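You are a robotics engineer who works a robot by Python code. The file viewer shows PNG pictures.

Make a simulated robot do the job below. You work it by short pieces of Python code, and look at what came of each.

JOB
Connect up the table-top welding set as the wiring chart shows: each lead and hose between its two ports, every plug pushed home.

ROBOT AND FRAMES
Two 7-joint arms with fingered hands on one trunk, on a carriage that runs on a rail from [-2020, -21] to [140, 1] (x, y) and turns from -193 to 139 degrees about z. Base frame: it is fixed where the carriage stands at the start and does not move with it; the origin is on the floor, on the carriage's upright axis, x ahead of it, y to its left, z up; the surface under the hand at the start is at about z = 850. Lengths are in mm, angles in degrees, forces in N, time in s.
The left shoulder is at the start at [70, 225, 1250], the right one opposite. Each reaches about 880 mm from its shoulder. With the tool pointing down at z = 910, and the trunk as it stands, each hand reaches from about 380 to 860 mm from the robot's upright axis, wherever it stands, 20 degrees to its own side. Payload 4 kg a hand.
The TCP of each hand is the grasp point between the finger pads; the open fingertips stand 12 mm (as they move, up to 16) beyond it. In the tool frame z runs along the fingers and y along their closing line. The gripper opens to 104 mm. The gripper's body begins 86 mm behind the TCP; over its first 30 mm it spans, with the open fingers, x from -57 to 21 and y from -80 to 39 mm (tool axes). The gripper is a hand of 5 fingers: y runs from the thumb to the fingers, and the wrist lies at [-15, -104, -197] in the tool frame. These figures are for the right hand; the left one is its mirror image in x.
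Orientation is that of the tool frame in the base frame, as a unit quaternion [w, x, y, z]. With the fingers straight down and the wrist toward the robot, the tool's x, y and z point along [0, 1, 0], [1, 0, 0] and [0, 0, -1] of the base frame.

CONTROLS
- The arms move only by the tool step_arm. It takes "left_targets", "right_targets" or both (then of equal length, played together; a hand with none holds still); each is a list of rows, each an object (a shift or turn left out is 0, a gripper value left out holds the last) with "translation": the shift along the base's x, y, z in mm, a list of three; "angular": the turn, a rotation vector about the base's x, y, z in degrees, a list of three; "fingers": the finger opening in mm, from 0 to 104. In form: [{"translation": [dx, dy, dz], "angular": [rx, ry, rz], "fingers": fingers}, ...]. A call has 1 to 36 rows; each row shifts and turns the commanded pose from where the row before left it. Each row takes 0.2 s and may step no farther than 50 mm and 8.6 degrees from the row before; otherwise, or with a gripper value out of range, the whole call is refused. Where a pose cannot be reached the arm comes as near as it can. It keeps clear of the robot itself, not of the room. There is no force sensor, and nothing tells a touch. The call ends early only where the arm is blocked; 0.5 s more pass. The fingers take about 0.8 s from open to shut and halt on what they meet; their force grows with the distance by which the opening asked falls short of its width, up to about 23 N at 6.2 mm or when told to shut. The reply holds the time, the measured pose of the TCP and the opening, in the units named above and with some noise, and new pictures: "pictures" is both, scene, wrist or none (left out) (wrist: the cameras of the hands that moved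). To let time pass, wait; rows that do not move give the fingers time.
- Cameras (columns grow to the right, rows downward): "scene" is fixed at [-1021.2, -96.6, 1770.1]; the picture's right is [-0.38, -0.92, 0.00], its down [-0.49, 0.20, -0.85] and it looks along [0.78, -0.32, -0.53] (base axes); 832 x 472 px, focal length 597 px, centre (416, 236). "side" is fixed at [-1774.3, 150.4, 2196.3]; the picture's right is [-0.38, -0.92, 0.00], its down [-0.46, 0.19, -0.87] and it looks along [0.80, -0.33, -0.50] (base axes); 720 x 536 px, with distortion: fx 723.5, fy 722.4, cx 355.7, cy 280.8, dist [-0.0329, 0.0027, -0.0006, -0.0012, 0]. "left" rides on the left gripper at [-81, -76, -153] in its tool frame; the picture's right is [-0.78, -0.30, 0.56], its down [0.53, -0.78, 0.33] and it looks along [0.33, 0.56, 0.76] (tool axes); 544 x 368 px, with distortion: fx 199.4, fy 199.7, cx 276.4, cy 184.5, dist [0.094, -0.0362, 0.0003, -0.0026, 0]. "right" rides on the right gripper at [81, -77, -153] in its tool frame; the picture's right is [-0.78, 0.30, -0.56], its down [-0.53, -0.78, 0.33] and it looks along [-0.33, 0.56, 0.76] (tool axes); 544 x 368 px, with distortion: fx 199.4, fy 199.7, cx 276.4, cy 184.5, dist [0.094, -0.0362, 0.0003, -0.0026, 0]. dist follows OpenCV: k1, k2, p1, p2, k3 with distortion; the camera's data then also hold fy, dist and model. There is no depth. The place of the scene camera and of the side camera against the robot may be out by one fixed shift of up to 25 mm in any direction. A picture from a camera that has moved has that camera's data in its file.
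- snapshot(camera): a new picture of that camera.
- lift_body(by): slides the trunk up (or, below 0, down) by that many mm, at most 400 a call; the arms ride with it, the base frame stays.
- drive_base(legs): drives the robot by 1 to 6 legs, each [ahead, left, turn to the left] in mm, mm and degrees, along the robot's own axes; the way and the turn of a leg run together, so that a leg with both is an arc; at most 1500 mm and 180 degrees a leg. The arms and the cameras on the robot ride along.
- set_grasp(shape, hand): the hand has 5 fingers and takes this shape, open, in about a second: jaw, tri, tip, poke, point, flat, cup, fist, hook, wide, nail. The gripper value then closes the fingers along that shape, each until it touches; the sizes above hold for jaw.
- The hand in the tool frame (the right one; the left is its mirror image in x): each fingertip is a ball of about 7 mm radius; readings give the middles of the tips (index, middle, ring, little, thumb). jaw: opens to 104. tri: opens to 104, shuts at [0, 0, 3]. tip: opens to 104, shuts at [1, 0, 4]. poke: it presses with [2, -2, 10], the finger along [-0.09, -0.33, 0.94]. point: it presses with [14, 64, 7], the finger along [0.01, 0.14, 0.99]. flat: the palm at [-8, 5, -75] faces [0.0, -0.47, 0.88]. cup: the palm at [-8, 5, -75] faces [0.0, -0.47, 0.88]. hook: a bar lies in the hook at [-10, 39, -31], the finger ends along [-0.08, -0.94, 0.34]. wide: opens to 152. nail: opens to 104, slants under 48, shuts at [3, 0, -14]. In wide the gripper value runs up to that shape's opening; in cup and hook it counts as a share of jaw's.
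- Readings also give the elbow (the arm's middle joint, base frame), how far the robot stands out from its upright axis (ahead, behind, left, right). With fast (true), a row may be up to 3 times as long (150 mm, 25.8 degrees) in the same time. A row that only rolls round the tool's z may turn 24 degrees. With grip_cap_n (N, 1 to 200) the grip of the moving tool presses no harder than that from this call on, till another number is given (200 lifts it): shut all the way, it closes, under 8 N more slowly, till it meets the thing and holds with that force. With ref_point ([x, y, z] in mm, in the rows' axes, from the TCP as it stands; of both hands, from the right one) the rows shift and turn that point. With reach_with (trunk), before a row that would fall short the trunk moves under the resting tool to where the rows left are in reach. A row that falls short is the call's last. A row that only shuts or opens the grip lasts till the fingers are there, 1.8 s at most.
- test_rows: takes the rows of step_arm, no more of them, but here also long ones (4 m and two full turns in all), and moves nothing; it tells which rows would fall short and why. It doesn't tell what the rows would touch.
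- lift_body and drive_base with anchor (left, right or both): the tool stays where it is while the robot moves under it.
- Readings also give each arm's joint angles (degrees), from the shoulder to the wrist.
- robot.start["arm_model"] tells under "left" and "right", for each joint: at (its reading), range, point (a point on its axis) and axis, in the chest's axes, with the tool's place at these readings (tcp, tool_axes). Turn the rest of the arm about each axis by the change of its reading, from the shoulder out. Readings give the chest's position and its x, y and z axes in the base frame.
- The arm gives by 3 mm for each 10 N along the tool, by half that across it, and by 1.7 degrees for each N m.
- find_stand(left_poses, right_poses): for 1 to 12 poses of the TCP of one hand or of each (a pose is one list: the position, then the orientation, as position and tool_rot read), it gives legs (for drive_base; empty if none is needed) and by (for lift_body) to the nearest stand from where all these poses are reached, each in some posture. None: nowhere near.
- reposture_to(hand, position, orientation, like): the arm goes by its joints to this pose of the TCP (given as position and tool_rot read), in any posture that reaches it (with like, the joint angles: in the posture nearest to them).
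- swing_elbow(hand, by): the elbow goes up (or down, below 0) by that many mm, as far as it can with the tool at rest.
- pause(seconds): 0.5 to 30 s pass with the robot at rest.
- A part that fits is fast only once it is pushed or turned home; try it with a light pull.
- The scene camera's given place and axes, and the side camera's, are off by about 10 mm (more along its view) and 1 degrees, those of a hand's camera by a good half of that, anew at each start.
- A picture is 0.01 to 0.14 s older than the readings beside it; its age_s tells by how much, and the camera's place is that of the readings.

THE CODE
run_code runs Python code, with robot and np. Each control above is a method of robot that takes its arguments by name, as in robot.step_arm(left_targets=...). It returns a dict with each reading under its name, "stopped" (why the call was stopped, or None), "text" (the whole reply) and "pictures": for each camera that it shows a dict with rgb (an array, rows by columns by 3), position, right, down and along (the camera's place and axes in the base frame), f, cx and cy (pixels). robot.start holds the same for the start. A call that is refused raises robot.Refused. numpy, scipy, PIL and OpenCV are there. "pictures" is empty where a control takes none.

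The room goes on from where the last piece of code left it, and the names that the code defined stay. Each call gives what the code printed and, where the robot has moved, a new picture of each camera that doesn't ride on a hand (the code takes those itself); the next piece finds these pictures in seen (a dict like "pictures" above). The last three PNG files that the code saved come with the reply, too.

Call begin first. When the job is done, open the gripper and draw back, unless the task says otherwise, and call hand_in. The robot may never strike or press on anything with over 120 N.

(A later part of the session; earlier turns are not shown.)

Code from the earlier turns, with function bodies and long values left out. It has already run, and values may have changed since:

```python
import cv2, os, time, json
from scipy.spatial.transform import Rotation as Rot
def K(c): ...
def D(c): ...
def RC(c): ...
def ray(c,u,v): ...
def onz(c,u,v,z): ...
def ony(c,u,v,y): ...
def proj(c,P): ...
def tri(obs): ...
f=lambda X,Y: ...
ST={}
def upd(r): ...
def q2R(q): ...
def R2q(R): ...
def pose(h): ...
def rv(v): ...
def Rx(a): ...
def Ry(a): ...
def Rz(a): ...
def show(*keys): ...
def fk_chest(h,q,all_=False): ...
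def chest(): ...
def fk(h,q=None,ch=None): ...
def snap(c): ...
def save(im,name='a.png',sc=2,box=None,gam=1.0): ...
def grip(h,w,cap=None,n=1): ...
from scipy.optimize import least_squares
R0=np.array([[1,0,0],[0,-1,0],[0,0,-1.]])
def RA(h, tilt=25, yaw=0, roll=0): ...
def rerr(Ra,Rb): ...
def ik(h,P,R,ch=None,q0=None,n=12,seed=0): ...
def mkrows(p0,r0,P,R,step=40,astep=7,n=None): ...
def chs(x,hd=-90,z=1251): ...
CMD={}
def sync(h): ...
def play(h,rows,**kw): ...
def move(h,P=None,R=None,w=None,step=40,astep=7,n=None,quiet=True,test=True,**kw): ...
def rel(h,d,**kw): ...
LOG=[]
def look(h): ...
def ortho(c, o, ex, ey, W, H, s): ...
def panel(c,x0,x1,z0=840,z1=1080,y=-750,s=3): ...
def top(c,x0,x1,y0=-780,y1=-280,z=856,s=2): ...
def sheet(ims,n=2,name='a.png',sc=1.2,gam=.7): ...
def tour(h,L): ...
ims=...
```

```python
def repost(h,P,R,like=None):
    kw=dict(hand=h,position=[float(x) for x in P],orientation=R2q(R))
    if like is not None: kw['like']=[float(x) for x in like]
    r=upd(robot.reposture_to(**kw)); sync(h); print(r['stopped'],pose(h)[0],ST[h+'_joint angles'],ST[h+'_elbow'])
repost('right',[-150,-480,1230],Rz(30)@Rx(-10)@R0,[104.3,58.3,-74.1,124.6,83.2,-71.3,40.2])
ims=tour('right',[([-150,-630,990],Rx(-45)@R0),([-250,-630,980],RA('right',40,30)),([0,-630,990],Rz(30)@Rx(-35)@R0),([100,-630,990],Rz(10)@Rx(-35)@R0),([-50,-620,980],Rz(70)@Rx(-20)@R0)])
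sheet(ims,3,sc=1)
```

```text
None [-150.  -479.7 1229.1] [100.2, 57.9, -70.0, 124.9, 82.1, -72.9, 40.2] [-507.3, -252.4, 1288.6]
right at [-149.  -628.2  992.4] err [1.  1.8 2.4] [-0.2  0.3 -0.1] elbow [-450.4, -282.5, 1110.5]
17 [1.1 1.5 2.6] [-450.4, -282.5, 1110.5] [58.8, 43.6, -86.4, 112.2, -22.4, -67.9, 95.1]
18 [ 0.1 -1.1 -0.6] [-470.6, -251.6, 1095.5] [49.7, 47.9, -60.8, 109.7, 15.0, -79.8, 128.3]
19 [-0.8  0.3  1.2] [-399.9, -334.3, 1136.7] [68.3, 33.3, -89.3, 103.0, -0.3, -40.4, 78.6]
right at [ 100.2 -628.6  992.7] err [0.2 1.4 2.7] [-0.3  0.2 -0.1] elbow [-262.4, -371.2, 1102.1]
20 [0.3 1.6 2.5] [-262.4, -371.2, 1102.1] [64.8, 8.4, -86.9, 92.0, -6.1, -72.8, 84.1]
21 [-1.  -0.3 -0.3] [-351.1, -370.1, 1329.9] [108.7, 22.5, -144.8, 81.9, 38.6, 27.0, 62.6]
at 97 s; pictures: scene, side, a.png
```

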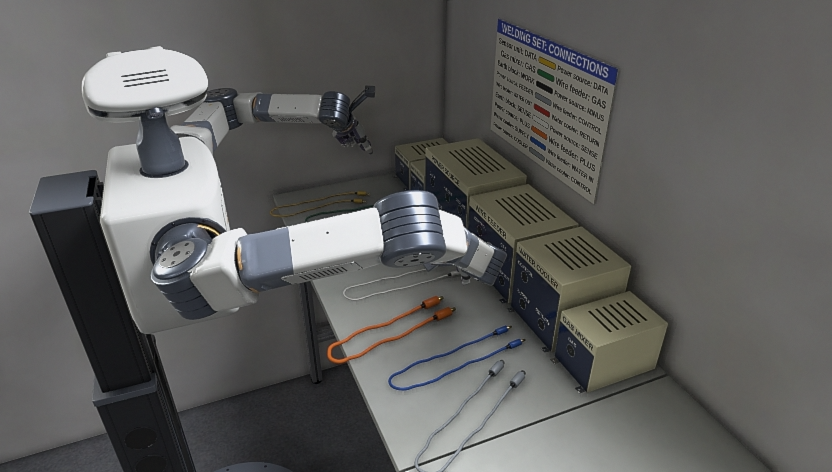

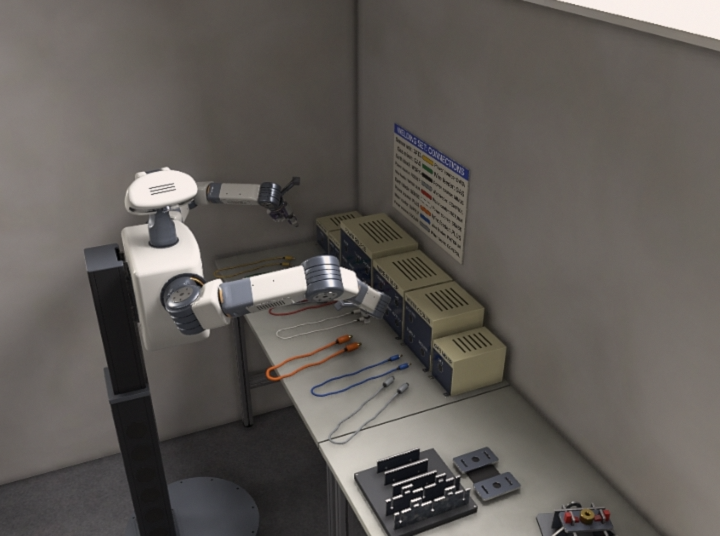

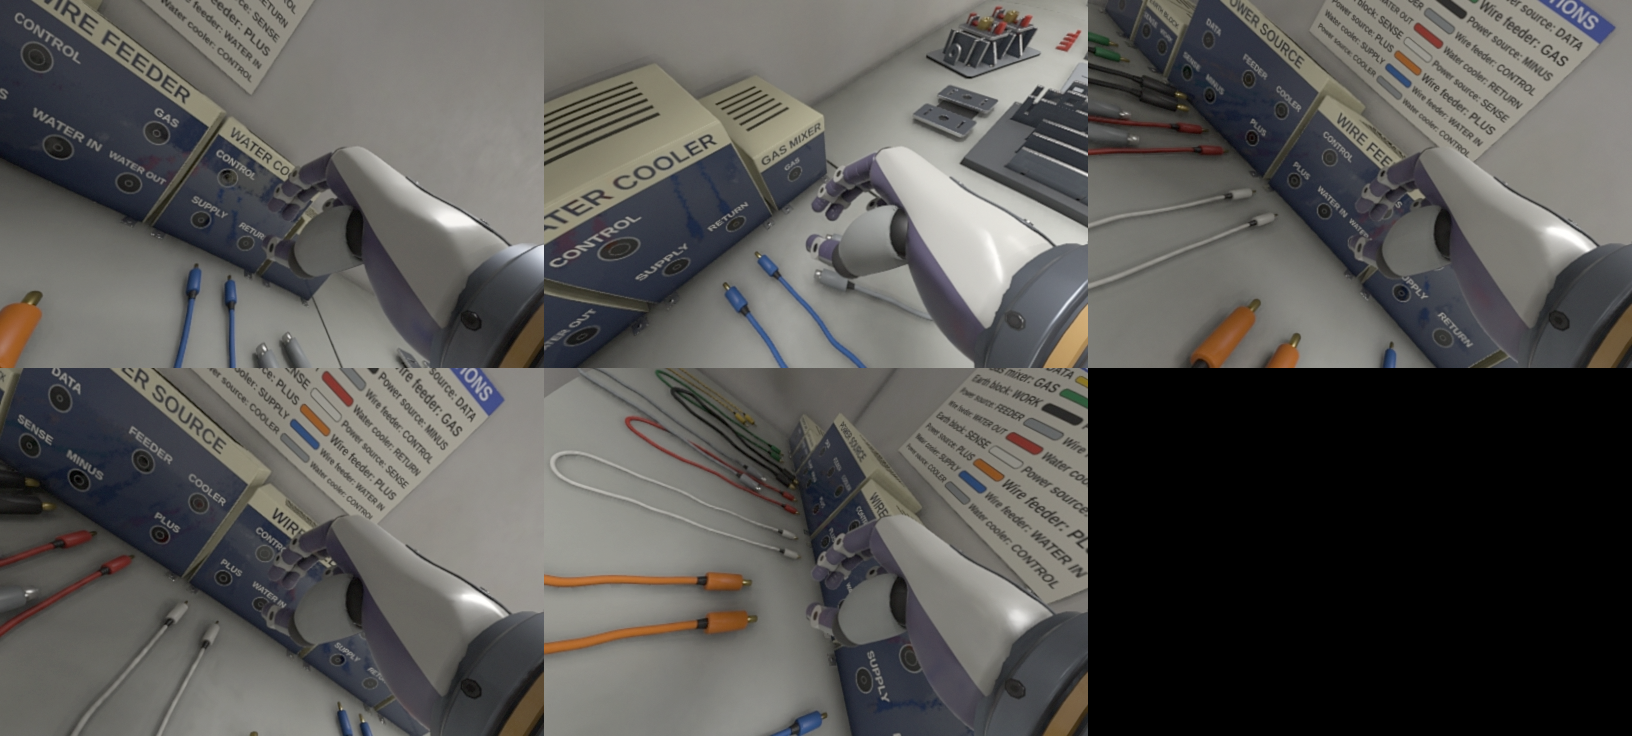

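```python
PORT={'SU_DATA':[673,-750,895],'EB_SENSE':[565,-750,895],'EB_WORK':[509,-750,895],'PS_SENSE':[432,-750,895],'PS_MINUS':[364,-750,895],'PS_DATA':[416,-750,973],'PS_FEEDER':[309,-750,973],'PS_COOLER':[236,-750,973],'PS_PLUS':[245,-750,895],'WF_PLUS':[143,-750,899],'WF_IN':[67,-750,899],'WF_OUT':[-9,-750,899],'WF_CONTROL':[118,-750,977],'WF_GAS':[-4,-750,977],'WC_CONTROL':[-106,-750,977],'WC_SUPPLY':[-111,-750,899],'WC_RETURN':[-192,-750,899],'GM_GAS':[-297,-750,897]}
PORT={k:np.array(v,float) for k,v in PORT.items()}
CAL={'left':np.zeros(6),'right':np.zeros(6),'scene':np.zeros(6),'side':np.zeros(6)}
def corr(c,x):
    R=RC(c);U,_,Vt=np.linalg.svd(R);R=U@Vt;d=dict(c);d['position']=np.array(c['position'])+R@x[:3];R2=R@rv(x[3:]);d['right'],d['down'],d['along']=R2.T;return d
def cal(c): return corr(c,CAL[c['hand']])
def ringT(s,sig):
    n=int(17*s);yy,xx=np.mgrid[-n:n+1,-n:n+1]/s;r=np.hypot(xx,yy)
    T=np.exp(-(r-13.8)**2/(2*sig**2))*1.0+0.25/(1+np.exp(-(r-13.8)/sig))
    return T.astype(np.float32),((r>8.5)&(r<17)).astype(np.float32)
def ring(c,P,w=14,s=3):
    o,_=ray(c,c['cx'],c['cy']);d=P-o;dist=np.linalg.norm(d)
    if d@c['along']<0.4*dist: return None
    uv=proj(c,P)
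    H,W=c['rgb'].shape[:2]
    if not(8<uv[0]<W-8 and 8<uv[1]<H-8): return None
    h=w+17
    im=ortho(c,P+[h,0,h],[-1,0,0],[0,0,-1],2*h+1/s+1e-6,2*h+1/s+1e-6,s)
    g=cv2.cvtColor(im,cv2.COLOR_RGB2GRAY).astype(np.float32)
    T,M=ringT(s,max(0.8,0.6*dist/c['f']))
    m=cv2.matchTemplate(g,T,cv2.TM_CCOEFF_NORMED,mask=M);m[~np.isfinite(m)]=0
    j,i=np.unravel_index(m.argmax(),m.shape)
    if not(0<j<m.shape[0]-1 and 0<i<m.shape[1]-1): return None
    di=(m[j,i-1]-m[j,i+1])/(2*(m[j,i-1]-2*m[j,i]+m[j,i+1]));dj=(m[j-1,i]-m[j+1,i])/(2*(m[j-1,i]-2*m[j,i]+m[j+1,i]))
    Q=P+[w-(i+di)/s,0,w-(j+dj)/s]
    return Q,proj(c,Q),float(m[j,i]),dist,im
OBS=[]
for c in LOG:
    out=[]
    for k,P in PORT.items():
        r=ring(cal(c),P)
        if r and r[2]>0.55 and r[3]<520: OBS.append((c['id'],k,r[1])); out.append(f"{k}:{r[0][0]-P[0]:.0f},{r[0][2]-P[2]:.0f}({r[2]:.2f})")
    print(c['id'],c['hand'][0],' '.join(out))
```

```text
0 l PS_MINUS:11,4(0.90) WF_PLUS:1,1(0.92) WF_IN:0,1(0.95) WF_OUT:-0,1(0.94) WF_GAS:-0,-0(0.93) WC_CONTROL:0,-0(0.89) WC_SUPPLY:0,2(0.91) WC_RETURN:0,2(0.89)
1 l EB_WORK:10,3(0.63) PS_COOLER:-4,3(0.95) PS_PLUS:8,4(0.94) WF_PLUS:-3,0(0.94) WF_IN:-3,1(0.94) WF_OUT:-3,1(0.91) WF_CONTROL:-3,-1(0.96) WF_GAS:-2,-0(0.85)
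2 l EB_WORK:6,2(0.84) PS_SENSE:3,2(0.93) PS_MINUS:4,2(0.94) PS_DATA:3,2(0.93) PS_FEEDER:2,2(0.96) PS_COOLER:-7,2(0.95) PS_PLUS:4,3(0.96)
3 l SU_DATA:3,-1(0.88) EB_SENSE:3,-0(0.90) EB_WORK:3,0(0.94) PS_SENSE:-0,1(0.96) PS_MINUS:1,1(0.95) PS_DATA:0,1(0.95)
4 l SU_DATA:-3,-2(0.89) EB_SENSE:-2,-1(0.95) EB_WORK:-3,-0(0.94)
5 l SU_DATA:3,-7(0.83) EB_SENSE:3,-6(0.87) EB_WORK:3,-5(0.92) PS_SENSE:-2,-4(0.93) PS_MINUS:-1,-3(0.91) PS_DATA:-1,-4(0.94)
6 l SU_DATA:10,-12(0.67) EB_SENSE:6,-11(0.74) EB_WORK:3,-10(0.76) PS_SENSE:-4,-10(0.78)
7 l EB_WORK:12,-11(0.63) PS_SENSE:5,-10(0.77) PS_MINUS:2,-9(0.80) PS_DATA:5,-7(0.73)
8 l SU_DATA:13,-5(0.68) EB_SENSE:13,-4(0.79) EB_WORK:13,-4(0.81) PS_SENSE:8,-4(0.68) PS_MINUS:8,-3(0.89) PS_DATA:9,-4(0.93) PS_FEEDER:6,-3(0.95) PS_COOLER:-4,-3(0.94) PS_PLUS:7,-3(0.95) WF_PLUS:-6,-6(0.94)
9 l EB_SENSE:13,1(0.90) EB_WORK:13,1(0.91) PS_SENSE:8,1(0.93) PS_MINUS:8,1(0.94) PS_FEEDER:6,1(0.95) PS_COOLER:-4,1(0.95) PS_PLUS:8,1(0.97) WF_PLUS:-4,-3(0.95) WF_CONTROL:-4,-3(0.82)
10 l PS_MINUS:9,4(0.95) PS_DATA:8,3(0.71) PS_FEEDER:7,3(0.83) PS_PLUS:10,4(0.97) WF_PLUS:-1,1(0.95) WF_IN:-1,1(0.93) WF_OUT:-1,1(0.91) WF_CONTROL:-1,-1(0.85) WF_GAS:-1,-1(0.75) WC_CONTROL:0,-1(0.65) WC_SUPPLY:-0,1(0.89) WC_RETURN:0,1(0.88)
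11 l PS_PLUS:14,5(0.94) WF_PLUS:3,1(0.93) WF_IN:2,1(0.58) WF_OUT:2,1(0.94) WC_CONTROL:2,-0(0.88) WC_SUPPLY:2,1(0.93) WC_RETURN:2,1(0.90)
12 l WF_IN:3,2(0.90) WF_OUT:3,2(0.92) WC_RETURN:4,2(0.87)
13 l PS_COOLER:2,2(0.80) WF_PLUS:2,-0(0.87) WF_IN:1,-0(0.90) WF_OUT:0,1(0.96) WF_CONTROL:1,-1(0.73) WF_GAS:0,-0(0.96) WC_CONTROL:0,0(0.91) WC_SUPPLY:-0,1(0.92)
14 r WF_GAS:-1,-6(0.96) WC_CONTROL:1,-6(0.92) WC_SUPPLY:1,-2(0.92) WC_RETURN:2,-2(0.88)
15 r WC_CONTROL:1,-6(0.89) WC_SUPPLY:1,-3(0.89) WC_RETURN:2,-3(0.89)
16 r PS_SENSE:2,-1(0.87) PS_MINUS:4,-1(0.80) PS_DATA:3,-3(0.87) PS_FEEDER:3,-3(0.86) PS_COOLER:-4,-3(0.89) PS_PLUS:7,-1(0.85) WF_PLUS:-2,-4(0.83) WF_OUT:0,-4(0.90) WF_GAS:-0,-7(0.57)
17 r WF_IN:-1,-4(0.88) WF_OUT:0,-3(0.90) WF_CONTROL:-1,-7(0.90) WF_GAS:0,-7(0.88) WC_CONTROL:2,-7(0.73) WC_SUPPLY:3,-3(0.83) WC_RETURN:4,-3(0.81)
18 r WF_OUT:2,-5(0.93) WC_CONTROL:4,-8(0.88) WC_SUPPLY:4,-4(0.87) WC_RETURN:5,-4(0.83)
19 r PS_MINUS:7,-2(0.88) PS_FEEDER:6,-4(0.92) PS_COOLER:-2,-3(0.91) PS_PLUS:9,-1(0.90) WF_PLUS:-1,-4(0.87) WF_IN:-0,-4(0.89) WF_CONTROL:-1,-7(0.89) WC_SUPPLY:3,-3(0.83) WC_RETURN:5,-3(0.89)
20 r PS_SENSE:3,-3(0.95) PS_MINUS:5,-3(0.95) PS_DATA:4,-5(0.97) PS_FEEDER:4,-5(0.93) PS_COOLER:-4,-4(0.93) PS_PLUS:7,-2(0.93) WF_PLUS:-2,-6(0.90) WF_IN:-1,-5(0.73) WF_CONTROL:-2,-8(0.85) WC_SUPPLY:3,-4(0.80) WC_RETURN:6,-4(0.87)
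21 r PS_COOLER:-3,-3(0.81) PS_PLUS:9,-1(0.70) WF_PLUS:-1,-4(0.81) WC_CONTROL:2,-6(0.61) WC_SUPPLY:2,-3(0.84)
at 97 s; pictures: none, as the robot has not moved
```

```python
def fproj(pos,R,c,P):
    q=(np.atleast_2d(P)-pos)@R;x=q[:,0]/q[:,2];y=q[:,1]/q[:,2];k=D(c);r2=x*x+y*y;f=1+k[0]*r2+k[1]*r2*r2
    return np.c_[c['f']*(x*f+2*k[2]*x*y+k[3]*(r2+2*x*x))+c['cx'],c.get('fy',c['f'])*(y*f+k[2]*(r2+2*y*y)+2*k[3]*x*y)+c['cy']]
def orthoR(c):
    U,_,Vt=np.linalg.svd(RC(c));return U@Vt
def BA(OBS,sp=0.6,sa=0.12):
    names=list(PORT);ids=sorted({o[0] for o in OBS})
    by={i:(np.array([names.index(o[1]) for o in OBS if o[0]==i]),np.array([o[2] for o in OBS if o[0]==i])) for i in ids}
    Rs={i:orthoR(LOG[i]) for i in ids}
    x0=np.r_[CAL['left'],CAL['right'],np.ravel([PORT[k] for k in names]),np.zeros(6*len(ids))]
    def res(x,det=False):
        Pp=x[12:12+54].reshape(-1,3);out=[];dd=[]
        for n,i in enumerate(ids):
            c=LOG[i];h=x[:6] if c['hand']=='left' else x[6:12];v=x[66+6*n:72+6*n]
            pos=c['position']+Rs[i]@h[:3]+v[:3];R=rv(v[3:])@Rs[i]@rv(h[3:])
            e=fproj(pos,R,c,Pp[by[i][0]])-by[i][1];out.append(e.ravel()/0.2);out.append(v[:3]/sp);out.append(v[3:]/sa);dd.append((i,np.abs(e).max(),v))
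        out.append(x[:3]/8);out.append(x[6:9]/8);out.append(x[3:6]/1);out.append(x[9:12]/1)
        return dd if det else np.concatenate(out)
    o=least_squares(res,x0,loss='soft_l1',max_nfev=40)
    CAL['left']=o.x[:6].copy();CAL['right']=o.x[6:12].copy()
    for n,k in enumerate(names): PORT[k]=o.x[12+3*n:15+3*n].copy()
    cov=np.linalg.inv(o.jac.T@o.jac)
    return res(o.x,True),np.sqrt(np.diag(cov))
BA(OBS)
OBS=[]
for c in LOG:
    for k,P in PORT.items():
        r=ring(cal(c),P,w=5)
        if r and r[2]>0.8 and r[3]<480: OBS.append((c['id'],k,r[1]))
dd,sg=BA(OBS)
np.set_printoptions(precision=2)
print(CAL);print(sg[:18])
for k,v in PORT.items(): print(k,v)
for d in dd: print(d[0],round(d[1],2),d[2])
np.set_printoptions(precision=1)
```

```text
Traceback (most recent call last):
  File "code13", line 25, in <module>
    BA(OBS)
    ~~^^^^^
  File "code13", line 23, in BA
    cov=np.linalg.inv(o.jac.T@o.jac)
numpy.linalg.LinAlgError: Singular matrix
at 97 s; pictures: none, as the robot has not moved
```

```python
for i in(11,12,14,15,18):
    r=ring(cal(LOG[i]),PORT['GM_GAS'],w=35);print(i,r and (r[0],r[2]))
PORT['GM_GAS']=ring(cal(LOG[12]),PORT['GM_GAS'],w=35)[0]
OBS=[]
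for c in LOG:
    for k,P in PORT.items():
        r=ring(cal(c),P,w=6)
        if r and r[2]>0.8 and r[3]<480: OBS.append((c['id'],k,r[1]))
dd,sg=BA(OBS)
np.set_printoptions(precision=2)
print(CAL);print(sg[:18])
for k,v in PORT.items(): print(k,v)
for d in dd: print(d[0],round(d[1],2),d[2])
np.set_printoptions(precision=1)
```

```text
11 (array([-302.4, -750. ,  914.6]), 0.8819136023521423)
12 (array([-300.7, -750. ,  914.6]), 0.8759965300559998)
14 (array([-300.3, -750. ,  917.5]), 0.7677760720252991)
15 (array([-300.1, -750. ,  915.2]), 0.8687570691108704)
18 (array([-299.1, -750. ,  912.1]), 0.8476197123527527)
{'left': array([ 5.6 ,  4.12,  5.49,  0.12, -0.39, -0.27]), 'right': array([ 0.54, -2.52, -0.84, -0.09, -0.08, -0.13]), 'scene': array([0., 0., 0., 0., 0., 0.]), 'side': array([0., 0., 0., 0., 0., 0.])}
[0.69 0.59 0.72 0.09 0.09 0.07 0.71 0.88 0.77 0.11 0.11 0.08 1.23 1.59 1.56 0.71 1.04 1.03]
SU_DATA [ 667.1  -742.79  896.08]
EB_SENSE [ 564.37 -744.2   895.87]
EB_WORK [ 510.22 -744.61  896.05]
PS_SENSE [ 432.37 -745.74  895.89]
PS_MINUS [ 367.21 -746.39  896.01]
PS_DATA [ 417.37 -745.86  971.02]
PS_FEEDER [ 312.17 -746.78  971.25]
PS_COOLER [ 232.14 -747.44  971.38]
PS_PLUS [ 252.13 -747.14  896.33]
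WF_PLUS [ 142.09 -748.06  896.55]
WF_IN [  67.11 -749.06  896.55]
WF_OUT [  -7.94 -750.07  896.45]
WF_CONTROL [ 117.26 -748.75  971.5 ]
WF_GAS [  -2.72 -750.09  971.63]
WC_CONTROL [-103.13 -750.98  971.73]
WC_SUPPLY [-108.12 -751.07  896.55]
WC_RETURN [-188.34 -751.81  896.58]
GM_GAS [-298.35 -752.72  911.92]
0 0.12 [ 0.   -0.   -0.15  0.02  0.04  0.02]
1 0.07 [ 0.25  0.48 -0.04  0.07 -0.    0.  ]
2 0.09 [-0.09  0.22 -0.05  0.04  0.    0.  ]
3 0.06 [-0.82  0.17  0.25 -0.02  0.04 -0.09]
4 0.06 [ 0.51 -0.34  0.11 -0.07 -0.07  0.04]
5 0.09 [-0.45 -0.06  0.14 -0.03  0.03 -0.08]
7 0.03 [ 0.43  0.19  0.04  0.02 -0.04  0.03]
8 0.13 [ 0.05 -0.07 -0.12  0.03 -0.02  0.02]
9 0.06 [-0.08 -0.24  0.25 -0.08  0.07 -0.01]
10 0.11 [ 0.07  0.32 -0.13  0.03 -0.05 -0.02]
11 0.07 [ 0.38 -0.16 -0.14  0.01 -0.03  0.01]
12 0.1 [ 0.07  0.11  0.29 -0.04 -0.03  0.04]
13 0.18 [ 0.05 -0.63 -0.42 -0.01  0.02 -0.  ]
14 0.01 [ 0.05  0.01  0.02 -0.   -0.01  0.01]
15 0.09 [ 0.16 -0.14 -0.08 -0.01  0.02  0.03]
16 0.06 [ 0.04  0.19 -0.16  0.06  0.04  0.03]
17 0.12 [-0.29  0.24  0.05  0.01  0.09  0.01]
18 0.09 [-0.34 -0.06  0.71 -0.06  0.04 -0.07]
19 0.09 [-0.27 -0.4  -0.45  0.04 -0.03 -0.07]
20 0.09 [ 0.06  0.03  0.2  -0.02  0.02 -0.02]
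21 0.08 [-0.02  0.01 -0.18  0.03  0.02 -0.03]
at 97 s; pictures: none, as the robot has not moved
```

```python
def best(P,k=1,ids=None):
    out=[]
    for c in LOG:
        if ids is not None and c['id'] not in ids: continue
        cc=cal(c);uv=proj(cc,P);d=P-cc['position']
        if d@cc['along']>0 and 15<uv[0]<529 and 15<uv[1]<353:
            u=uv[0] if c['hand']=='left' else 544-uv[0]
            if u<300 and uv[1]>130: continue
            out.append((np.linalg.norm(uv-proj(cc,P+[1,0,0]))*np.linalg.norm(uv-proj(cc,P+[0,0,1])),c['id']))
    return [i for _,i in sorted(out,reverse=True)[:k]]
t=[]
for k,P in PORT.items():
    i=best(P)[0];im=ortho(cal(LOG[i]),P+[22,0,22],[-1,0,0],[0,0,-1],44,44,5).copy();cv2.putText(im,k,(2,14),0,.5,(255,255,0));t.append(im)
sheet(t,6,'a.png',1,gam=.6)
sheet([top(cal(LOG[12]),-330,-90,-760,-520,861,3),top(cal(LOG[21]),-60,180,-760,-520,861,3)],2,'b.png',1)
save(LOG[15],'c.png',7,box=(0,170,200,330),gam=.8)
```

```text
at 97 s; pictures: a.png, b.png, c.png
```

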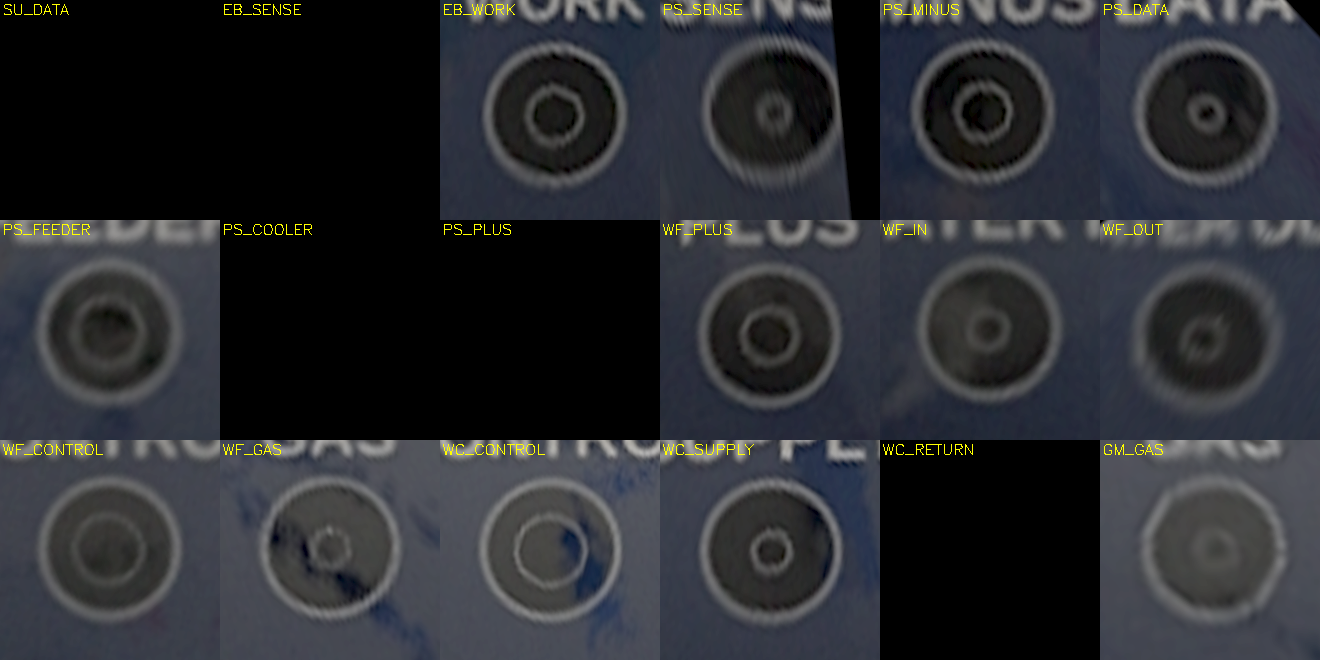

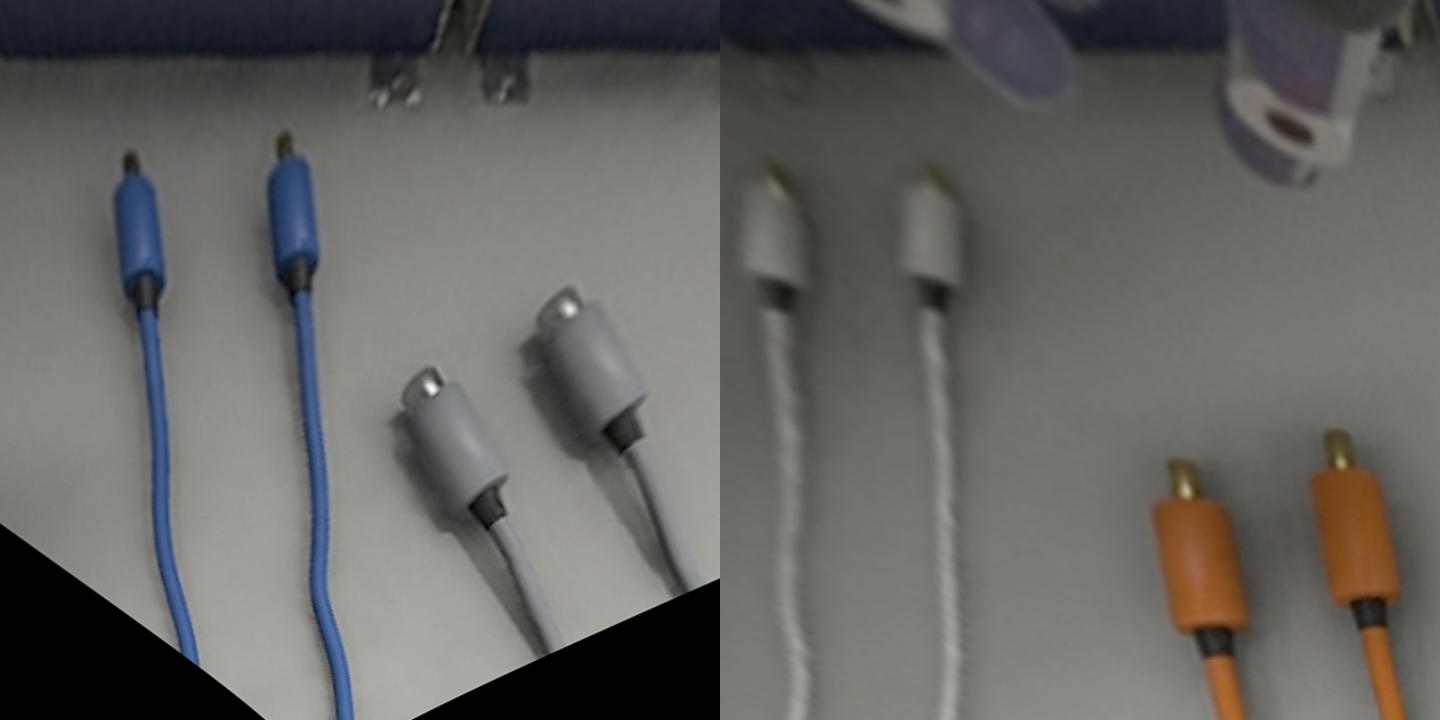

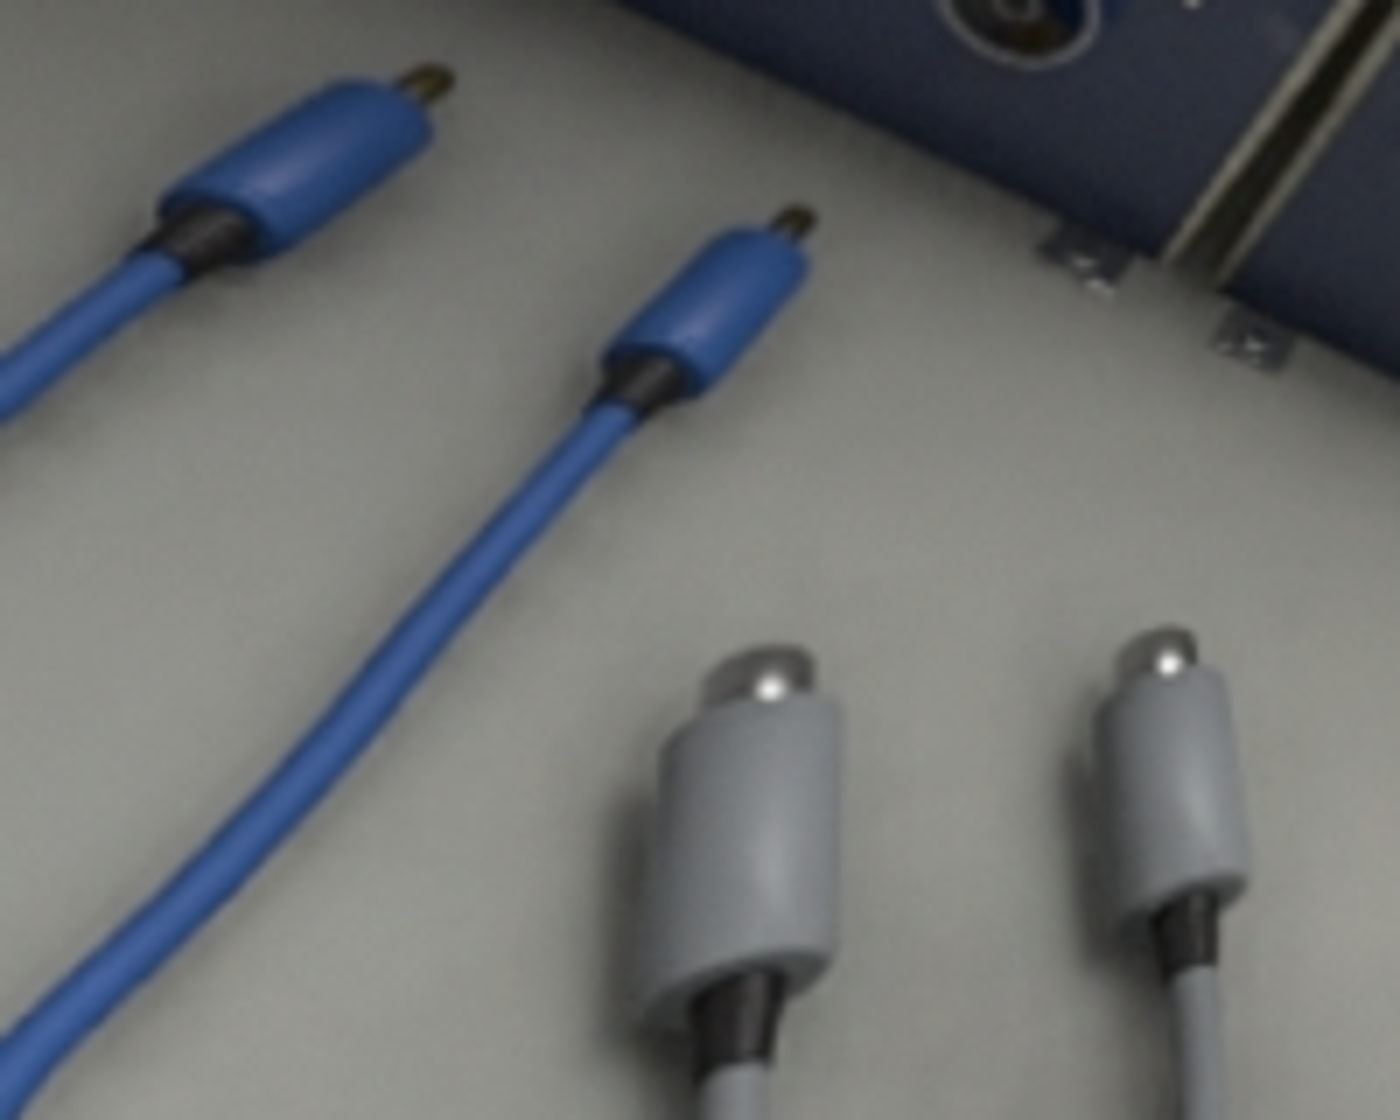

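```python
def camtool(h):
    c=cal([x for x in LOG if x['hand']==h][0]);c0=[x for x in LOG if x['hand']==h]
    Ps=[];Rs=[]
    for x in c0:
        cc=cal(x);p,r=x['tcp'];Ps.append(r.T@(cc['position']-p));Rs.append(r.T@RC(cc))
    return np.mean(Ps,0),Rot.from_matrix(np.array(Rs)).mean().as_matrix()
CT={h:camtool(h) for h in('left','right')};print(CT)
move('right',[-50,-560,1130],Rz(75)@Rx(-35)@R0,quiet=False)
upd(robot.set_grasp(shape='tip',hand='left'));grip('left',14)
move('left',[330,-480,1080],RA('left',0),quiet=False)
c=look('right');save(c,'a.png',2,gam=.8)
# small steps
p0=pose('left')[0].copy()
for d in([1,0,0],[1,0,0],[1,0,0],[-1,0,0],[-1,0,0],[-1,0,0],[0,0,1],[0,0,1],[0,0,-1],[0,0,-1],[0,0,0],[0,0,0],[0,-1,0],[0,-1,0],[0,2,0]):
    rel('left',d,test=False);print(d,pose('left')[0]-p0,pose('left')[0]-CMD['left'][0],fk('left')[0]-p0,ST['t'])
```

```text
{'left': (array([ -82.4,  -78.3, -145.6]), array([[-0.8,  0.5,  0.3],
       [-0.3, -0.8,  0.6],
       [ 0.6,  0.3,  0.8]])), 'right': (array([  83.1,  -74.6, -154.6]), array([[-0.8, -0.5, -0.3],
       [ 0.3, -0.8,  0.6],
       [-0.6,  0.3,  0.8]]))}
right at [ -54.  -562.6 1132.8] err [-4.  -2.6  2.8] [-0.5  0.  -0.2] elbow [-444.6, -303.0, 1355.9]
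left at [ 328.4 -480.5 1079. ] err [-1.6 -0.5 -1. ] [0. 0. 0.] elbow [487.3, -281.5, 1307.8]
left at [ 330.7 -482.2 1076.8] err [-0.3 -2.2 -3.2] [ 0.   0.2 -0.2] elbow [484.0, -284.0, 1310.2]
[1, 0, 0] [ 2.3 -1.7 -2.2] [-0.3 -2.2 -3.2] [ 2.2 -1.3  0.2] 103.7
[1, 0, 0] [ 4.4 -1.3 -0.8] [ 0.8 -1.8 -1.8] [ 3.3  0.4 -0.2] 104.3
[1, 0, 0] [4.2 0.8 0.7] [-0.4  0.3 -0.3] [ 2.6 -0.1 -0.1] 104.9
[-1, 0, 0] [1.9 0.9 0.3] [-1.7  0.4 -0.7] [2.7 1.2 1. ] 105.5
[-1, 0, 0] [ 0.9 -0.5  0.2] [-1.7 -1.  -0.8] [ 1.2 -0.1  1.3] 106.1
[-1, 0, 0] [1.3 0.9 0.5] [-0.3  0.4 -0.5] [0.6 1.  0.6] 106.6
[0, 0, 1] [0.1 0.9 2.7] [-1.5  0.4  0.7] [-0.1  2.   1. ] 107.2
[0, 0, 1] [0.3 0.6 3.1] [-1.3  0.1  0.1] [0.9 1.3 2.4] 107.6
[0, 0, -1] [1.1 1.2 0.8] [-0.5  0.7 -1.2] [0.8 1.3 0.4] 108.3
[0, 0, -1] [ 1.2 -0.8 -0.3] [-0.4 -1.3 -1.3] [ 0.7  1.  -0.3] 108.8
[0, 0, 0] [ 1.2 -0.8 -0.4] [-0.4 -1.3 -1.4] [ 0.7  0.9 -0.3] 109.1
[0, 0, 0] [ 1.2 -0.8 -0.4] [-0.4 -1.3 -1.4] [ 0.7  1.  -0.3] 109.4
[0, -1, 0] [ 0.2 -0.7  0.5] [-1.4 -0.2 -0.5] [ 0.8  0.5 -0.8] 109.9
[0, -1, 0] [ 2.7 -1.   0.8] [ 1.1  0.5 -0.2] [ 1.5 -0.1 -0.8] 110.4
[0, 2, 0] [ 1.2  0.7 -1.2] [-0.4  0.2 -2.2] [ 1.2  0.7 -0.8] 110.9
at 111 s; pictures: scene, side, a.png
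```

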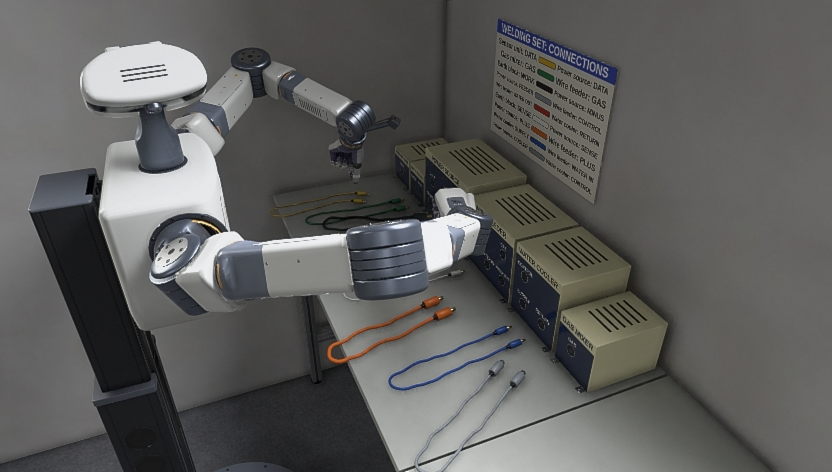

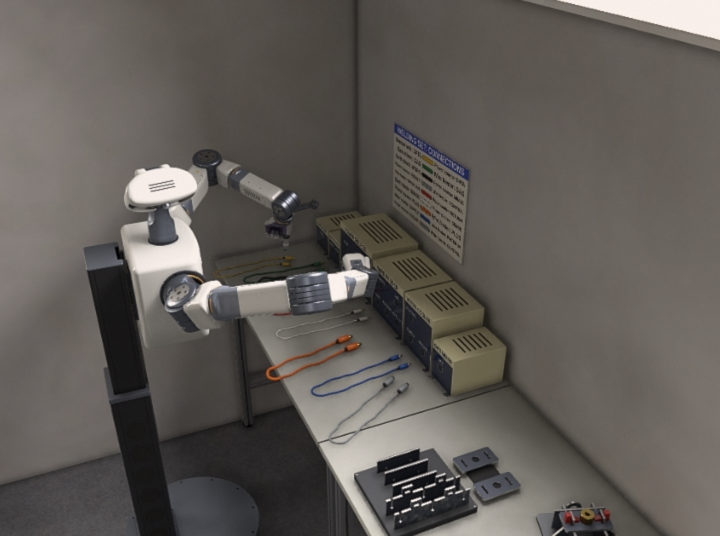

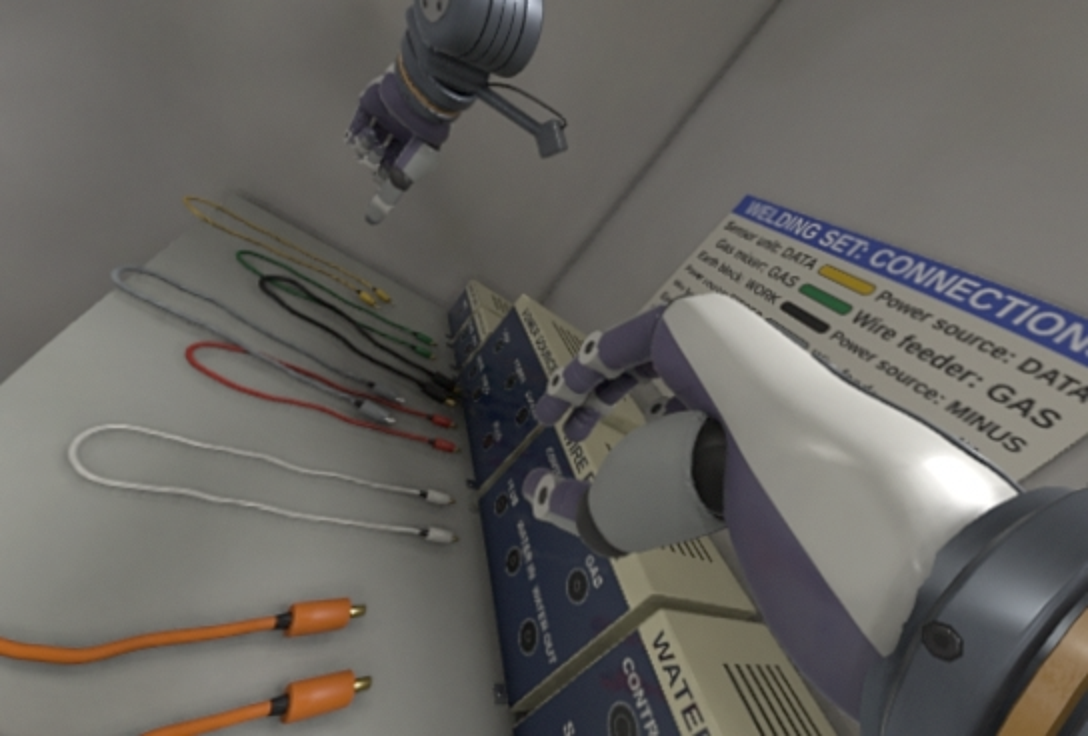

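```python
c=cal(LOG[-1])
im=ortho(c,[250,-620,1330],[0,1,0],[0,0,-1],260,280,3).copy()
for y in range(-620,-360,20): cv2.line(im,((y+620)*3,0),((y+620)*3,10),(255,255,0));cv2.putText(im,str(y),((y+620)*3-12,22),0,.35,(255,255,0))
for z in range(1060,1330,20): cv2.putText(im,'-'+str(z),(0,(1330-z)*3+4),0,.35,(255,255,0))
save(im,'a.png',1,gam=.7)
move('right',[-150,-520,1150],Rz(50)@Rx(-25)@R0)
move('left',[400,-640,1000],RA('left',45,-20),quiet=False)
def pnp(c,w=4,minq=.75,ret=False):
    cc=cal(c);ob=[]
    for k,P in PORT.items():
        if k in FILLED: continue
        r=ring(cc,P,w=w)
        if r and r[2]>minq and r[3]<420: ob.append((P,r[1]))
    if not ob: return (cc,0,np.zeros(6)) if ret else cc
    Pp=np.array([o[0] for o in ob]);uv=np.array([o[1] for o in ob]);R=RC(cc)
    f=lambda v:np.r_[(fproj(cc['position']+v[:3],rv(v[3:])@R,cc,Pp)-uv).ravel()/0.15,v[:3]/0.7,v[3:]/0.08]
    v=least_squares(f,np.zeros(6),loss='soft_l1').x
    d=dict(cc);d['position']=cc['position']+v[:3];d['right'],d['down'],d['along']=(rv(v[3:])@R).T
    return (d,len(ob),v) if ret else d
FILLED=set()
def tcp_of(c):
    p,r=CT[c['hand']];Rt=RC(c)@r.T;return c['position']-Rt@p,Rt
np.set_printoptions(precision=2)
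for d in([0,0,0],[0,0,0],[1,0,0],[1,0,0],[-1,0,0],[-1,0,0],[0,0,1],[0,0,1],[0,0,-1],[0,0,-1],[0,-1,0],[0,-1,0],[0,2,0],[0,0,0]):
    rel('left',d,test=False);c=look('left');cc,n,v=pnp(c,ret=True);C=CMD['left'][0]
    print(d,'read',pose('left')[0]-C,'cam',tcp_of(cal(c))[0]-C,'rings',tcp_of(cc)[0]-C,n,'fk',fk('left')[0]-C)
np.set_printoptions(precision=1)
```

```text
left at [ 400.2 -640.5 1001.6] err [ 0.2 -0.5  1.6] [ 0.1 -0.3  0. ] elbow [529.5, -225.2, 1254.0]
[0, 0, 0] read [2.1 0.6 0.6] cam [ 1.68 -0.14  1.41] rings [ 1.46 -1.1   1.13] 8 fk [ 2.75 -0.38  1.15]
[0, 0, 0] read [1.7 0.9 0.8] cam [1.36 0.12 1.61] rings [ 1.16 -0.89  1.28] 8 fk [ 2.09 -0.47  1.98]
[1, 0, 0] read [1.2 0.5 1.5] cam [0.95 1.9  0.36] rings [0.83 0.   0.1 ] 8 fk [ 1.63  1.01 -0.34]
[1, 0, 0] read [0.2 0.5 1.4] cam [-0.01  2.    0.24] rings [-0.16  0.09 -0.06] 8 fk [ 0.7   0.91 -0.39]
[-1, 0, 0] read [0.  1.  1.4] cam [-1.25  1.06 -0.16] rings [-0.61 -0.46  0.01] 8 fk [0.02 0.08 0.49]
[-1, 0, 0] read [1.  0.9 1.4] cam [-0.23  0.99 -0.17] rings [ 0.38 -0.51 -0.05] 8 fk [1.03 0.04 0.54]
[0, 0, 1] read [1.  0.9 0.3] cam [-0.25  0.99 -1.18] rings [ 0.37 -0.49 -1.09] 8 fk [ 1.02 -0.02 -0.51]
[0, 0, 1] read [1.3 1.7 0.5] cam [-1.22  0.03  0.54] rings [-0.62 -0.13  0.01] 8 fk [ 0.3   1.12 -0.56]
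[0, 0, -1] read [-0.7  0.8 -1. ] cam [-0.64  0.54  0.22] rings [-0.47 -0.02  0.01] 8 fk [ 0.27  0.71 -0.08]
[0, 0, -1] read [ 0.7 -0.1 -1. ] cam [-1.53 -0.64  0.16] rings [-1.   -1.06 -0.48] 8 fk [ 0.34 -0.67  0.36]
[0, -1, 0] read [ 0.6  0.9 -0.9] cam [-1.51  0.39  0.15] rings [-1.03 -0.02 -0.4 ] 8 fk [0.34 0.36 0.31]
[0, -1, 0] read [0.9 1.5 0.3] cam [0.11 3.18 1.08] rings [ 0.    0.67 -0.37] 8 fk [0.39 0.92 0.31]
[0, 2, 0] read [ 1.   0.3 -0.3] cam [ 0.4   1.3  -1.65] rings [ 0.25  0.18 -1.02] 8 fk [ 1.18  0.87 -0.45]
[0, 0, 0] read [ 0.9  0.2 -0.1] cam [ 0.24  1.17 -1.56] rings [ 0.14  0.09 -0.83] 8 fk [ 1.18  0.77 -0.45]
at 121 s; pictures: scene, side, a.png
```

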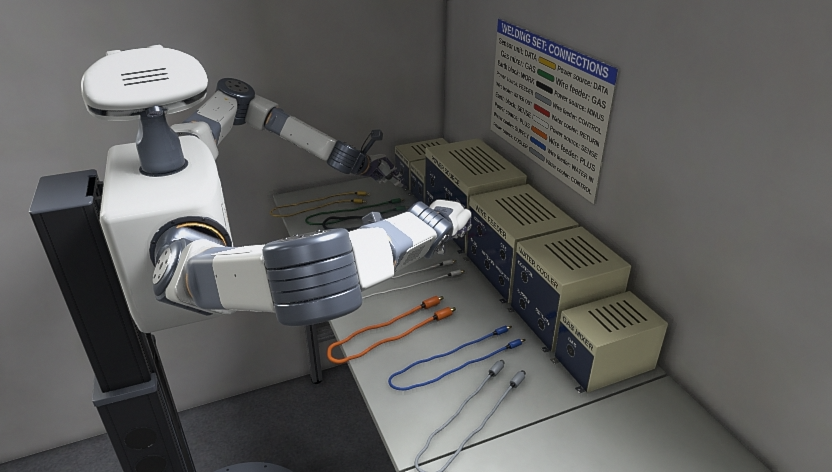

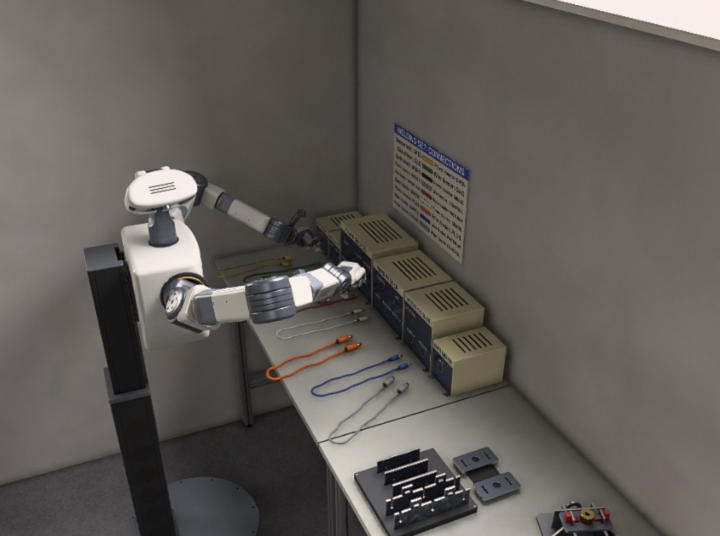

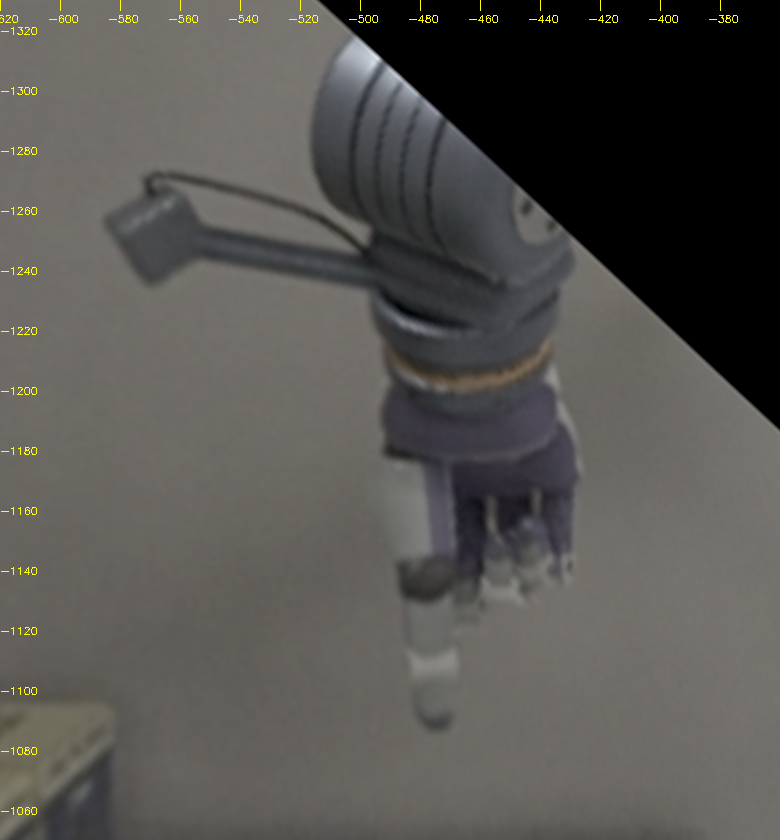

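```python
def py(x): return -749.75+0.01035*x
PY=0.593
EX=np.array([np.cos(np.radians(PY)),np.sin(np.radians(PY)),0]);NN=np.array([-EX[1],EX[0],0])  # NN: out of the panel
def pan(c,x0,x1,z0=840,z1=1080,s=3,off=0,grid=20):
    im=ortho(c,[x1,py(x1)+off,z1],-EX,[0,0,-1],x1-x0,z1-z0,s).copy()
    for z in range(int(np.ceil(z0/grid)*grid),z1,grid):
        cv2.line(im,(0,int((z1-z)*s)),(8,int((z1-z)*s)),(255,255,0));cv2.putText(im,str(z),(9,int((z1-z)*s)+4),0,.35,(255,255,0))
    for x in range(int(np.ceil(x0/grid)*grid),x1,grid):
        cv2.line(im,(int((x1-x)*s),0),(int((x1-x)*s),8),(255,255,0));cv2.putText(im,str(x),(int((x1-x)*s)-10,19),0,.35,(255,255,0))
    return im
sheet([pan(pnp(LOG[2]),120,400),pan(pnp(LOG[13]),-120,160)],2,'a.png',1)
sheet([pan(pnp(LOG[4]),470,790,s=2.5),pan(pnp(LOG[11]),-400,-80,s=2.5)],2,'b.png',1)
```

```text
at 121 s; pictures: a.png, b.png
```

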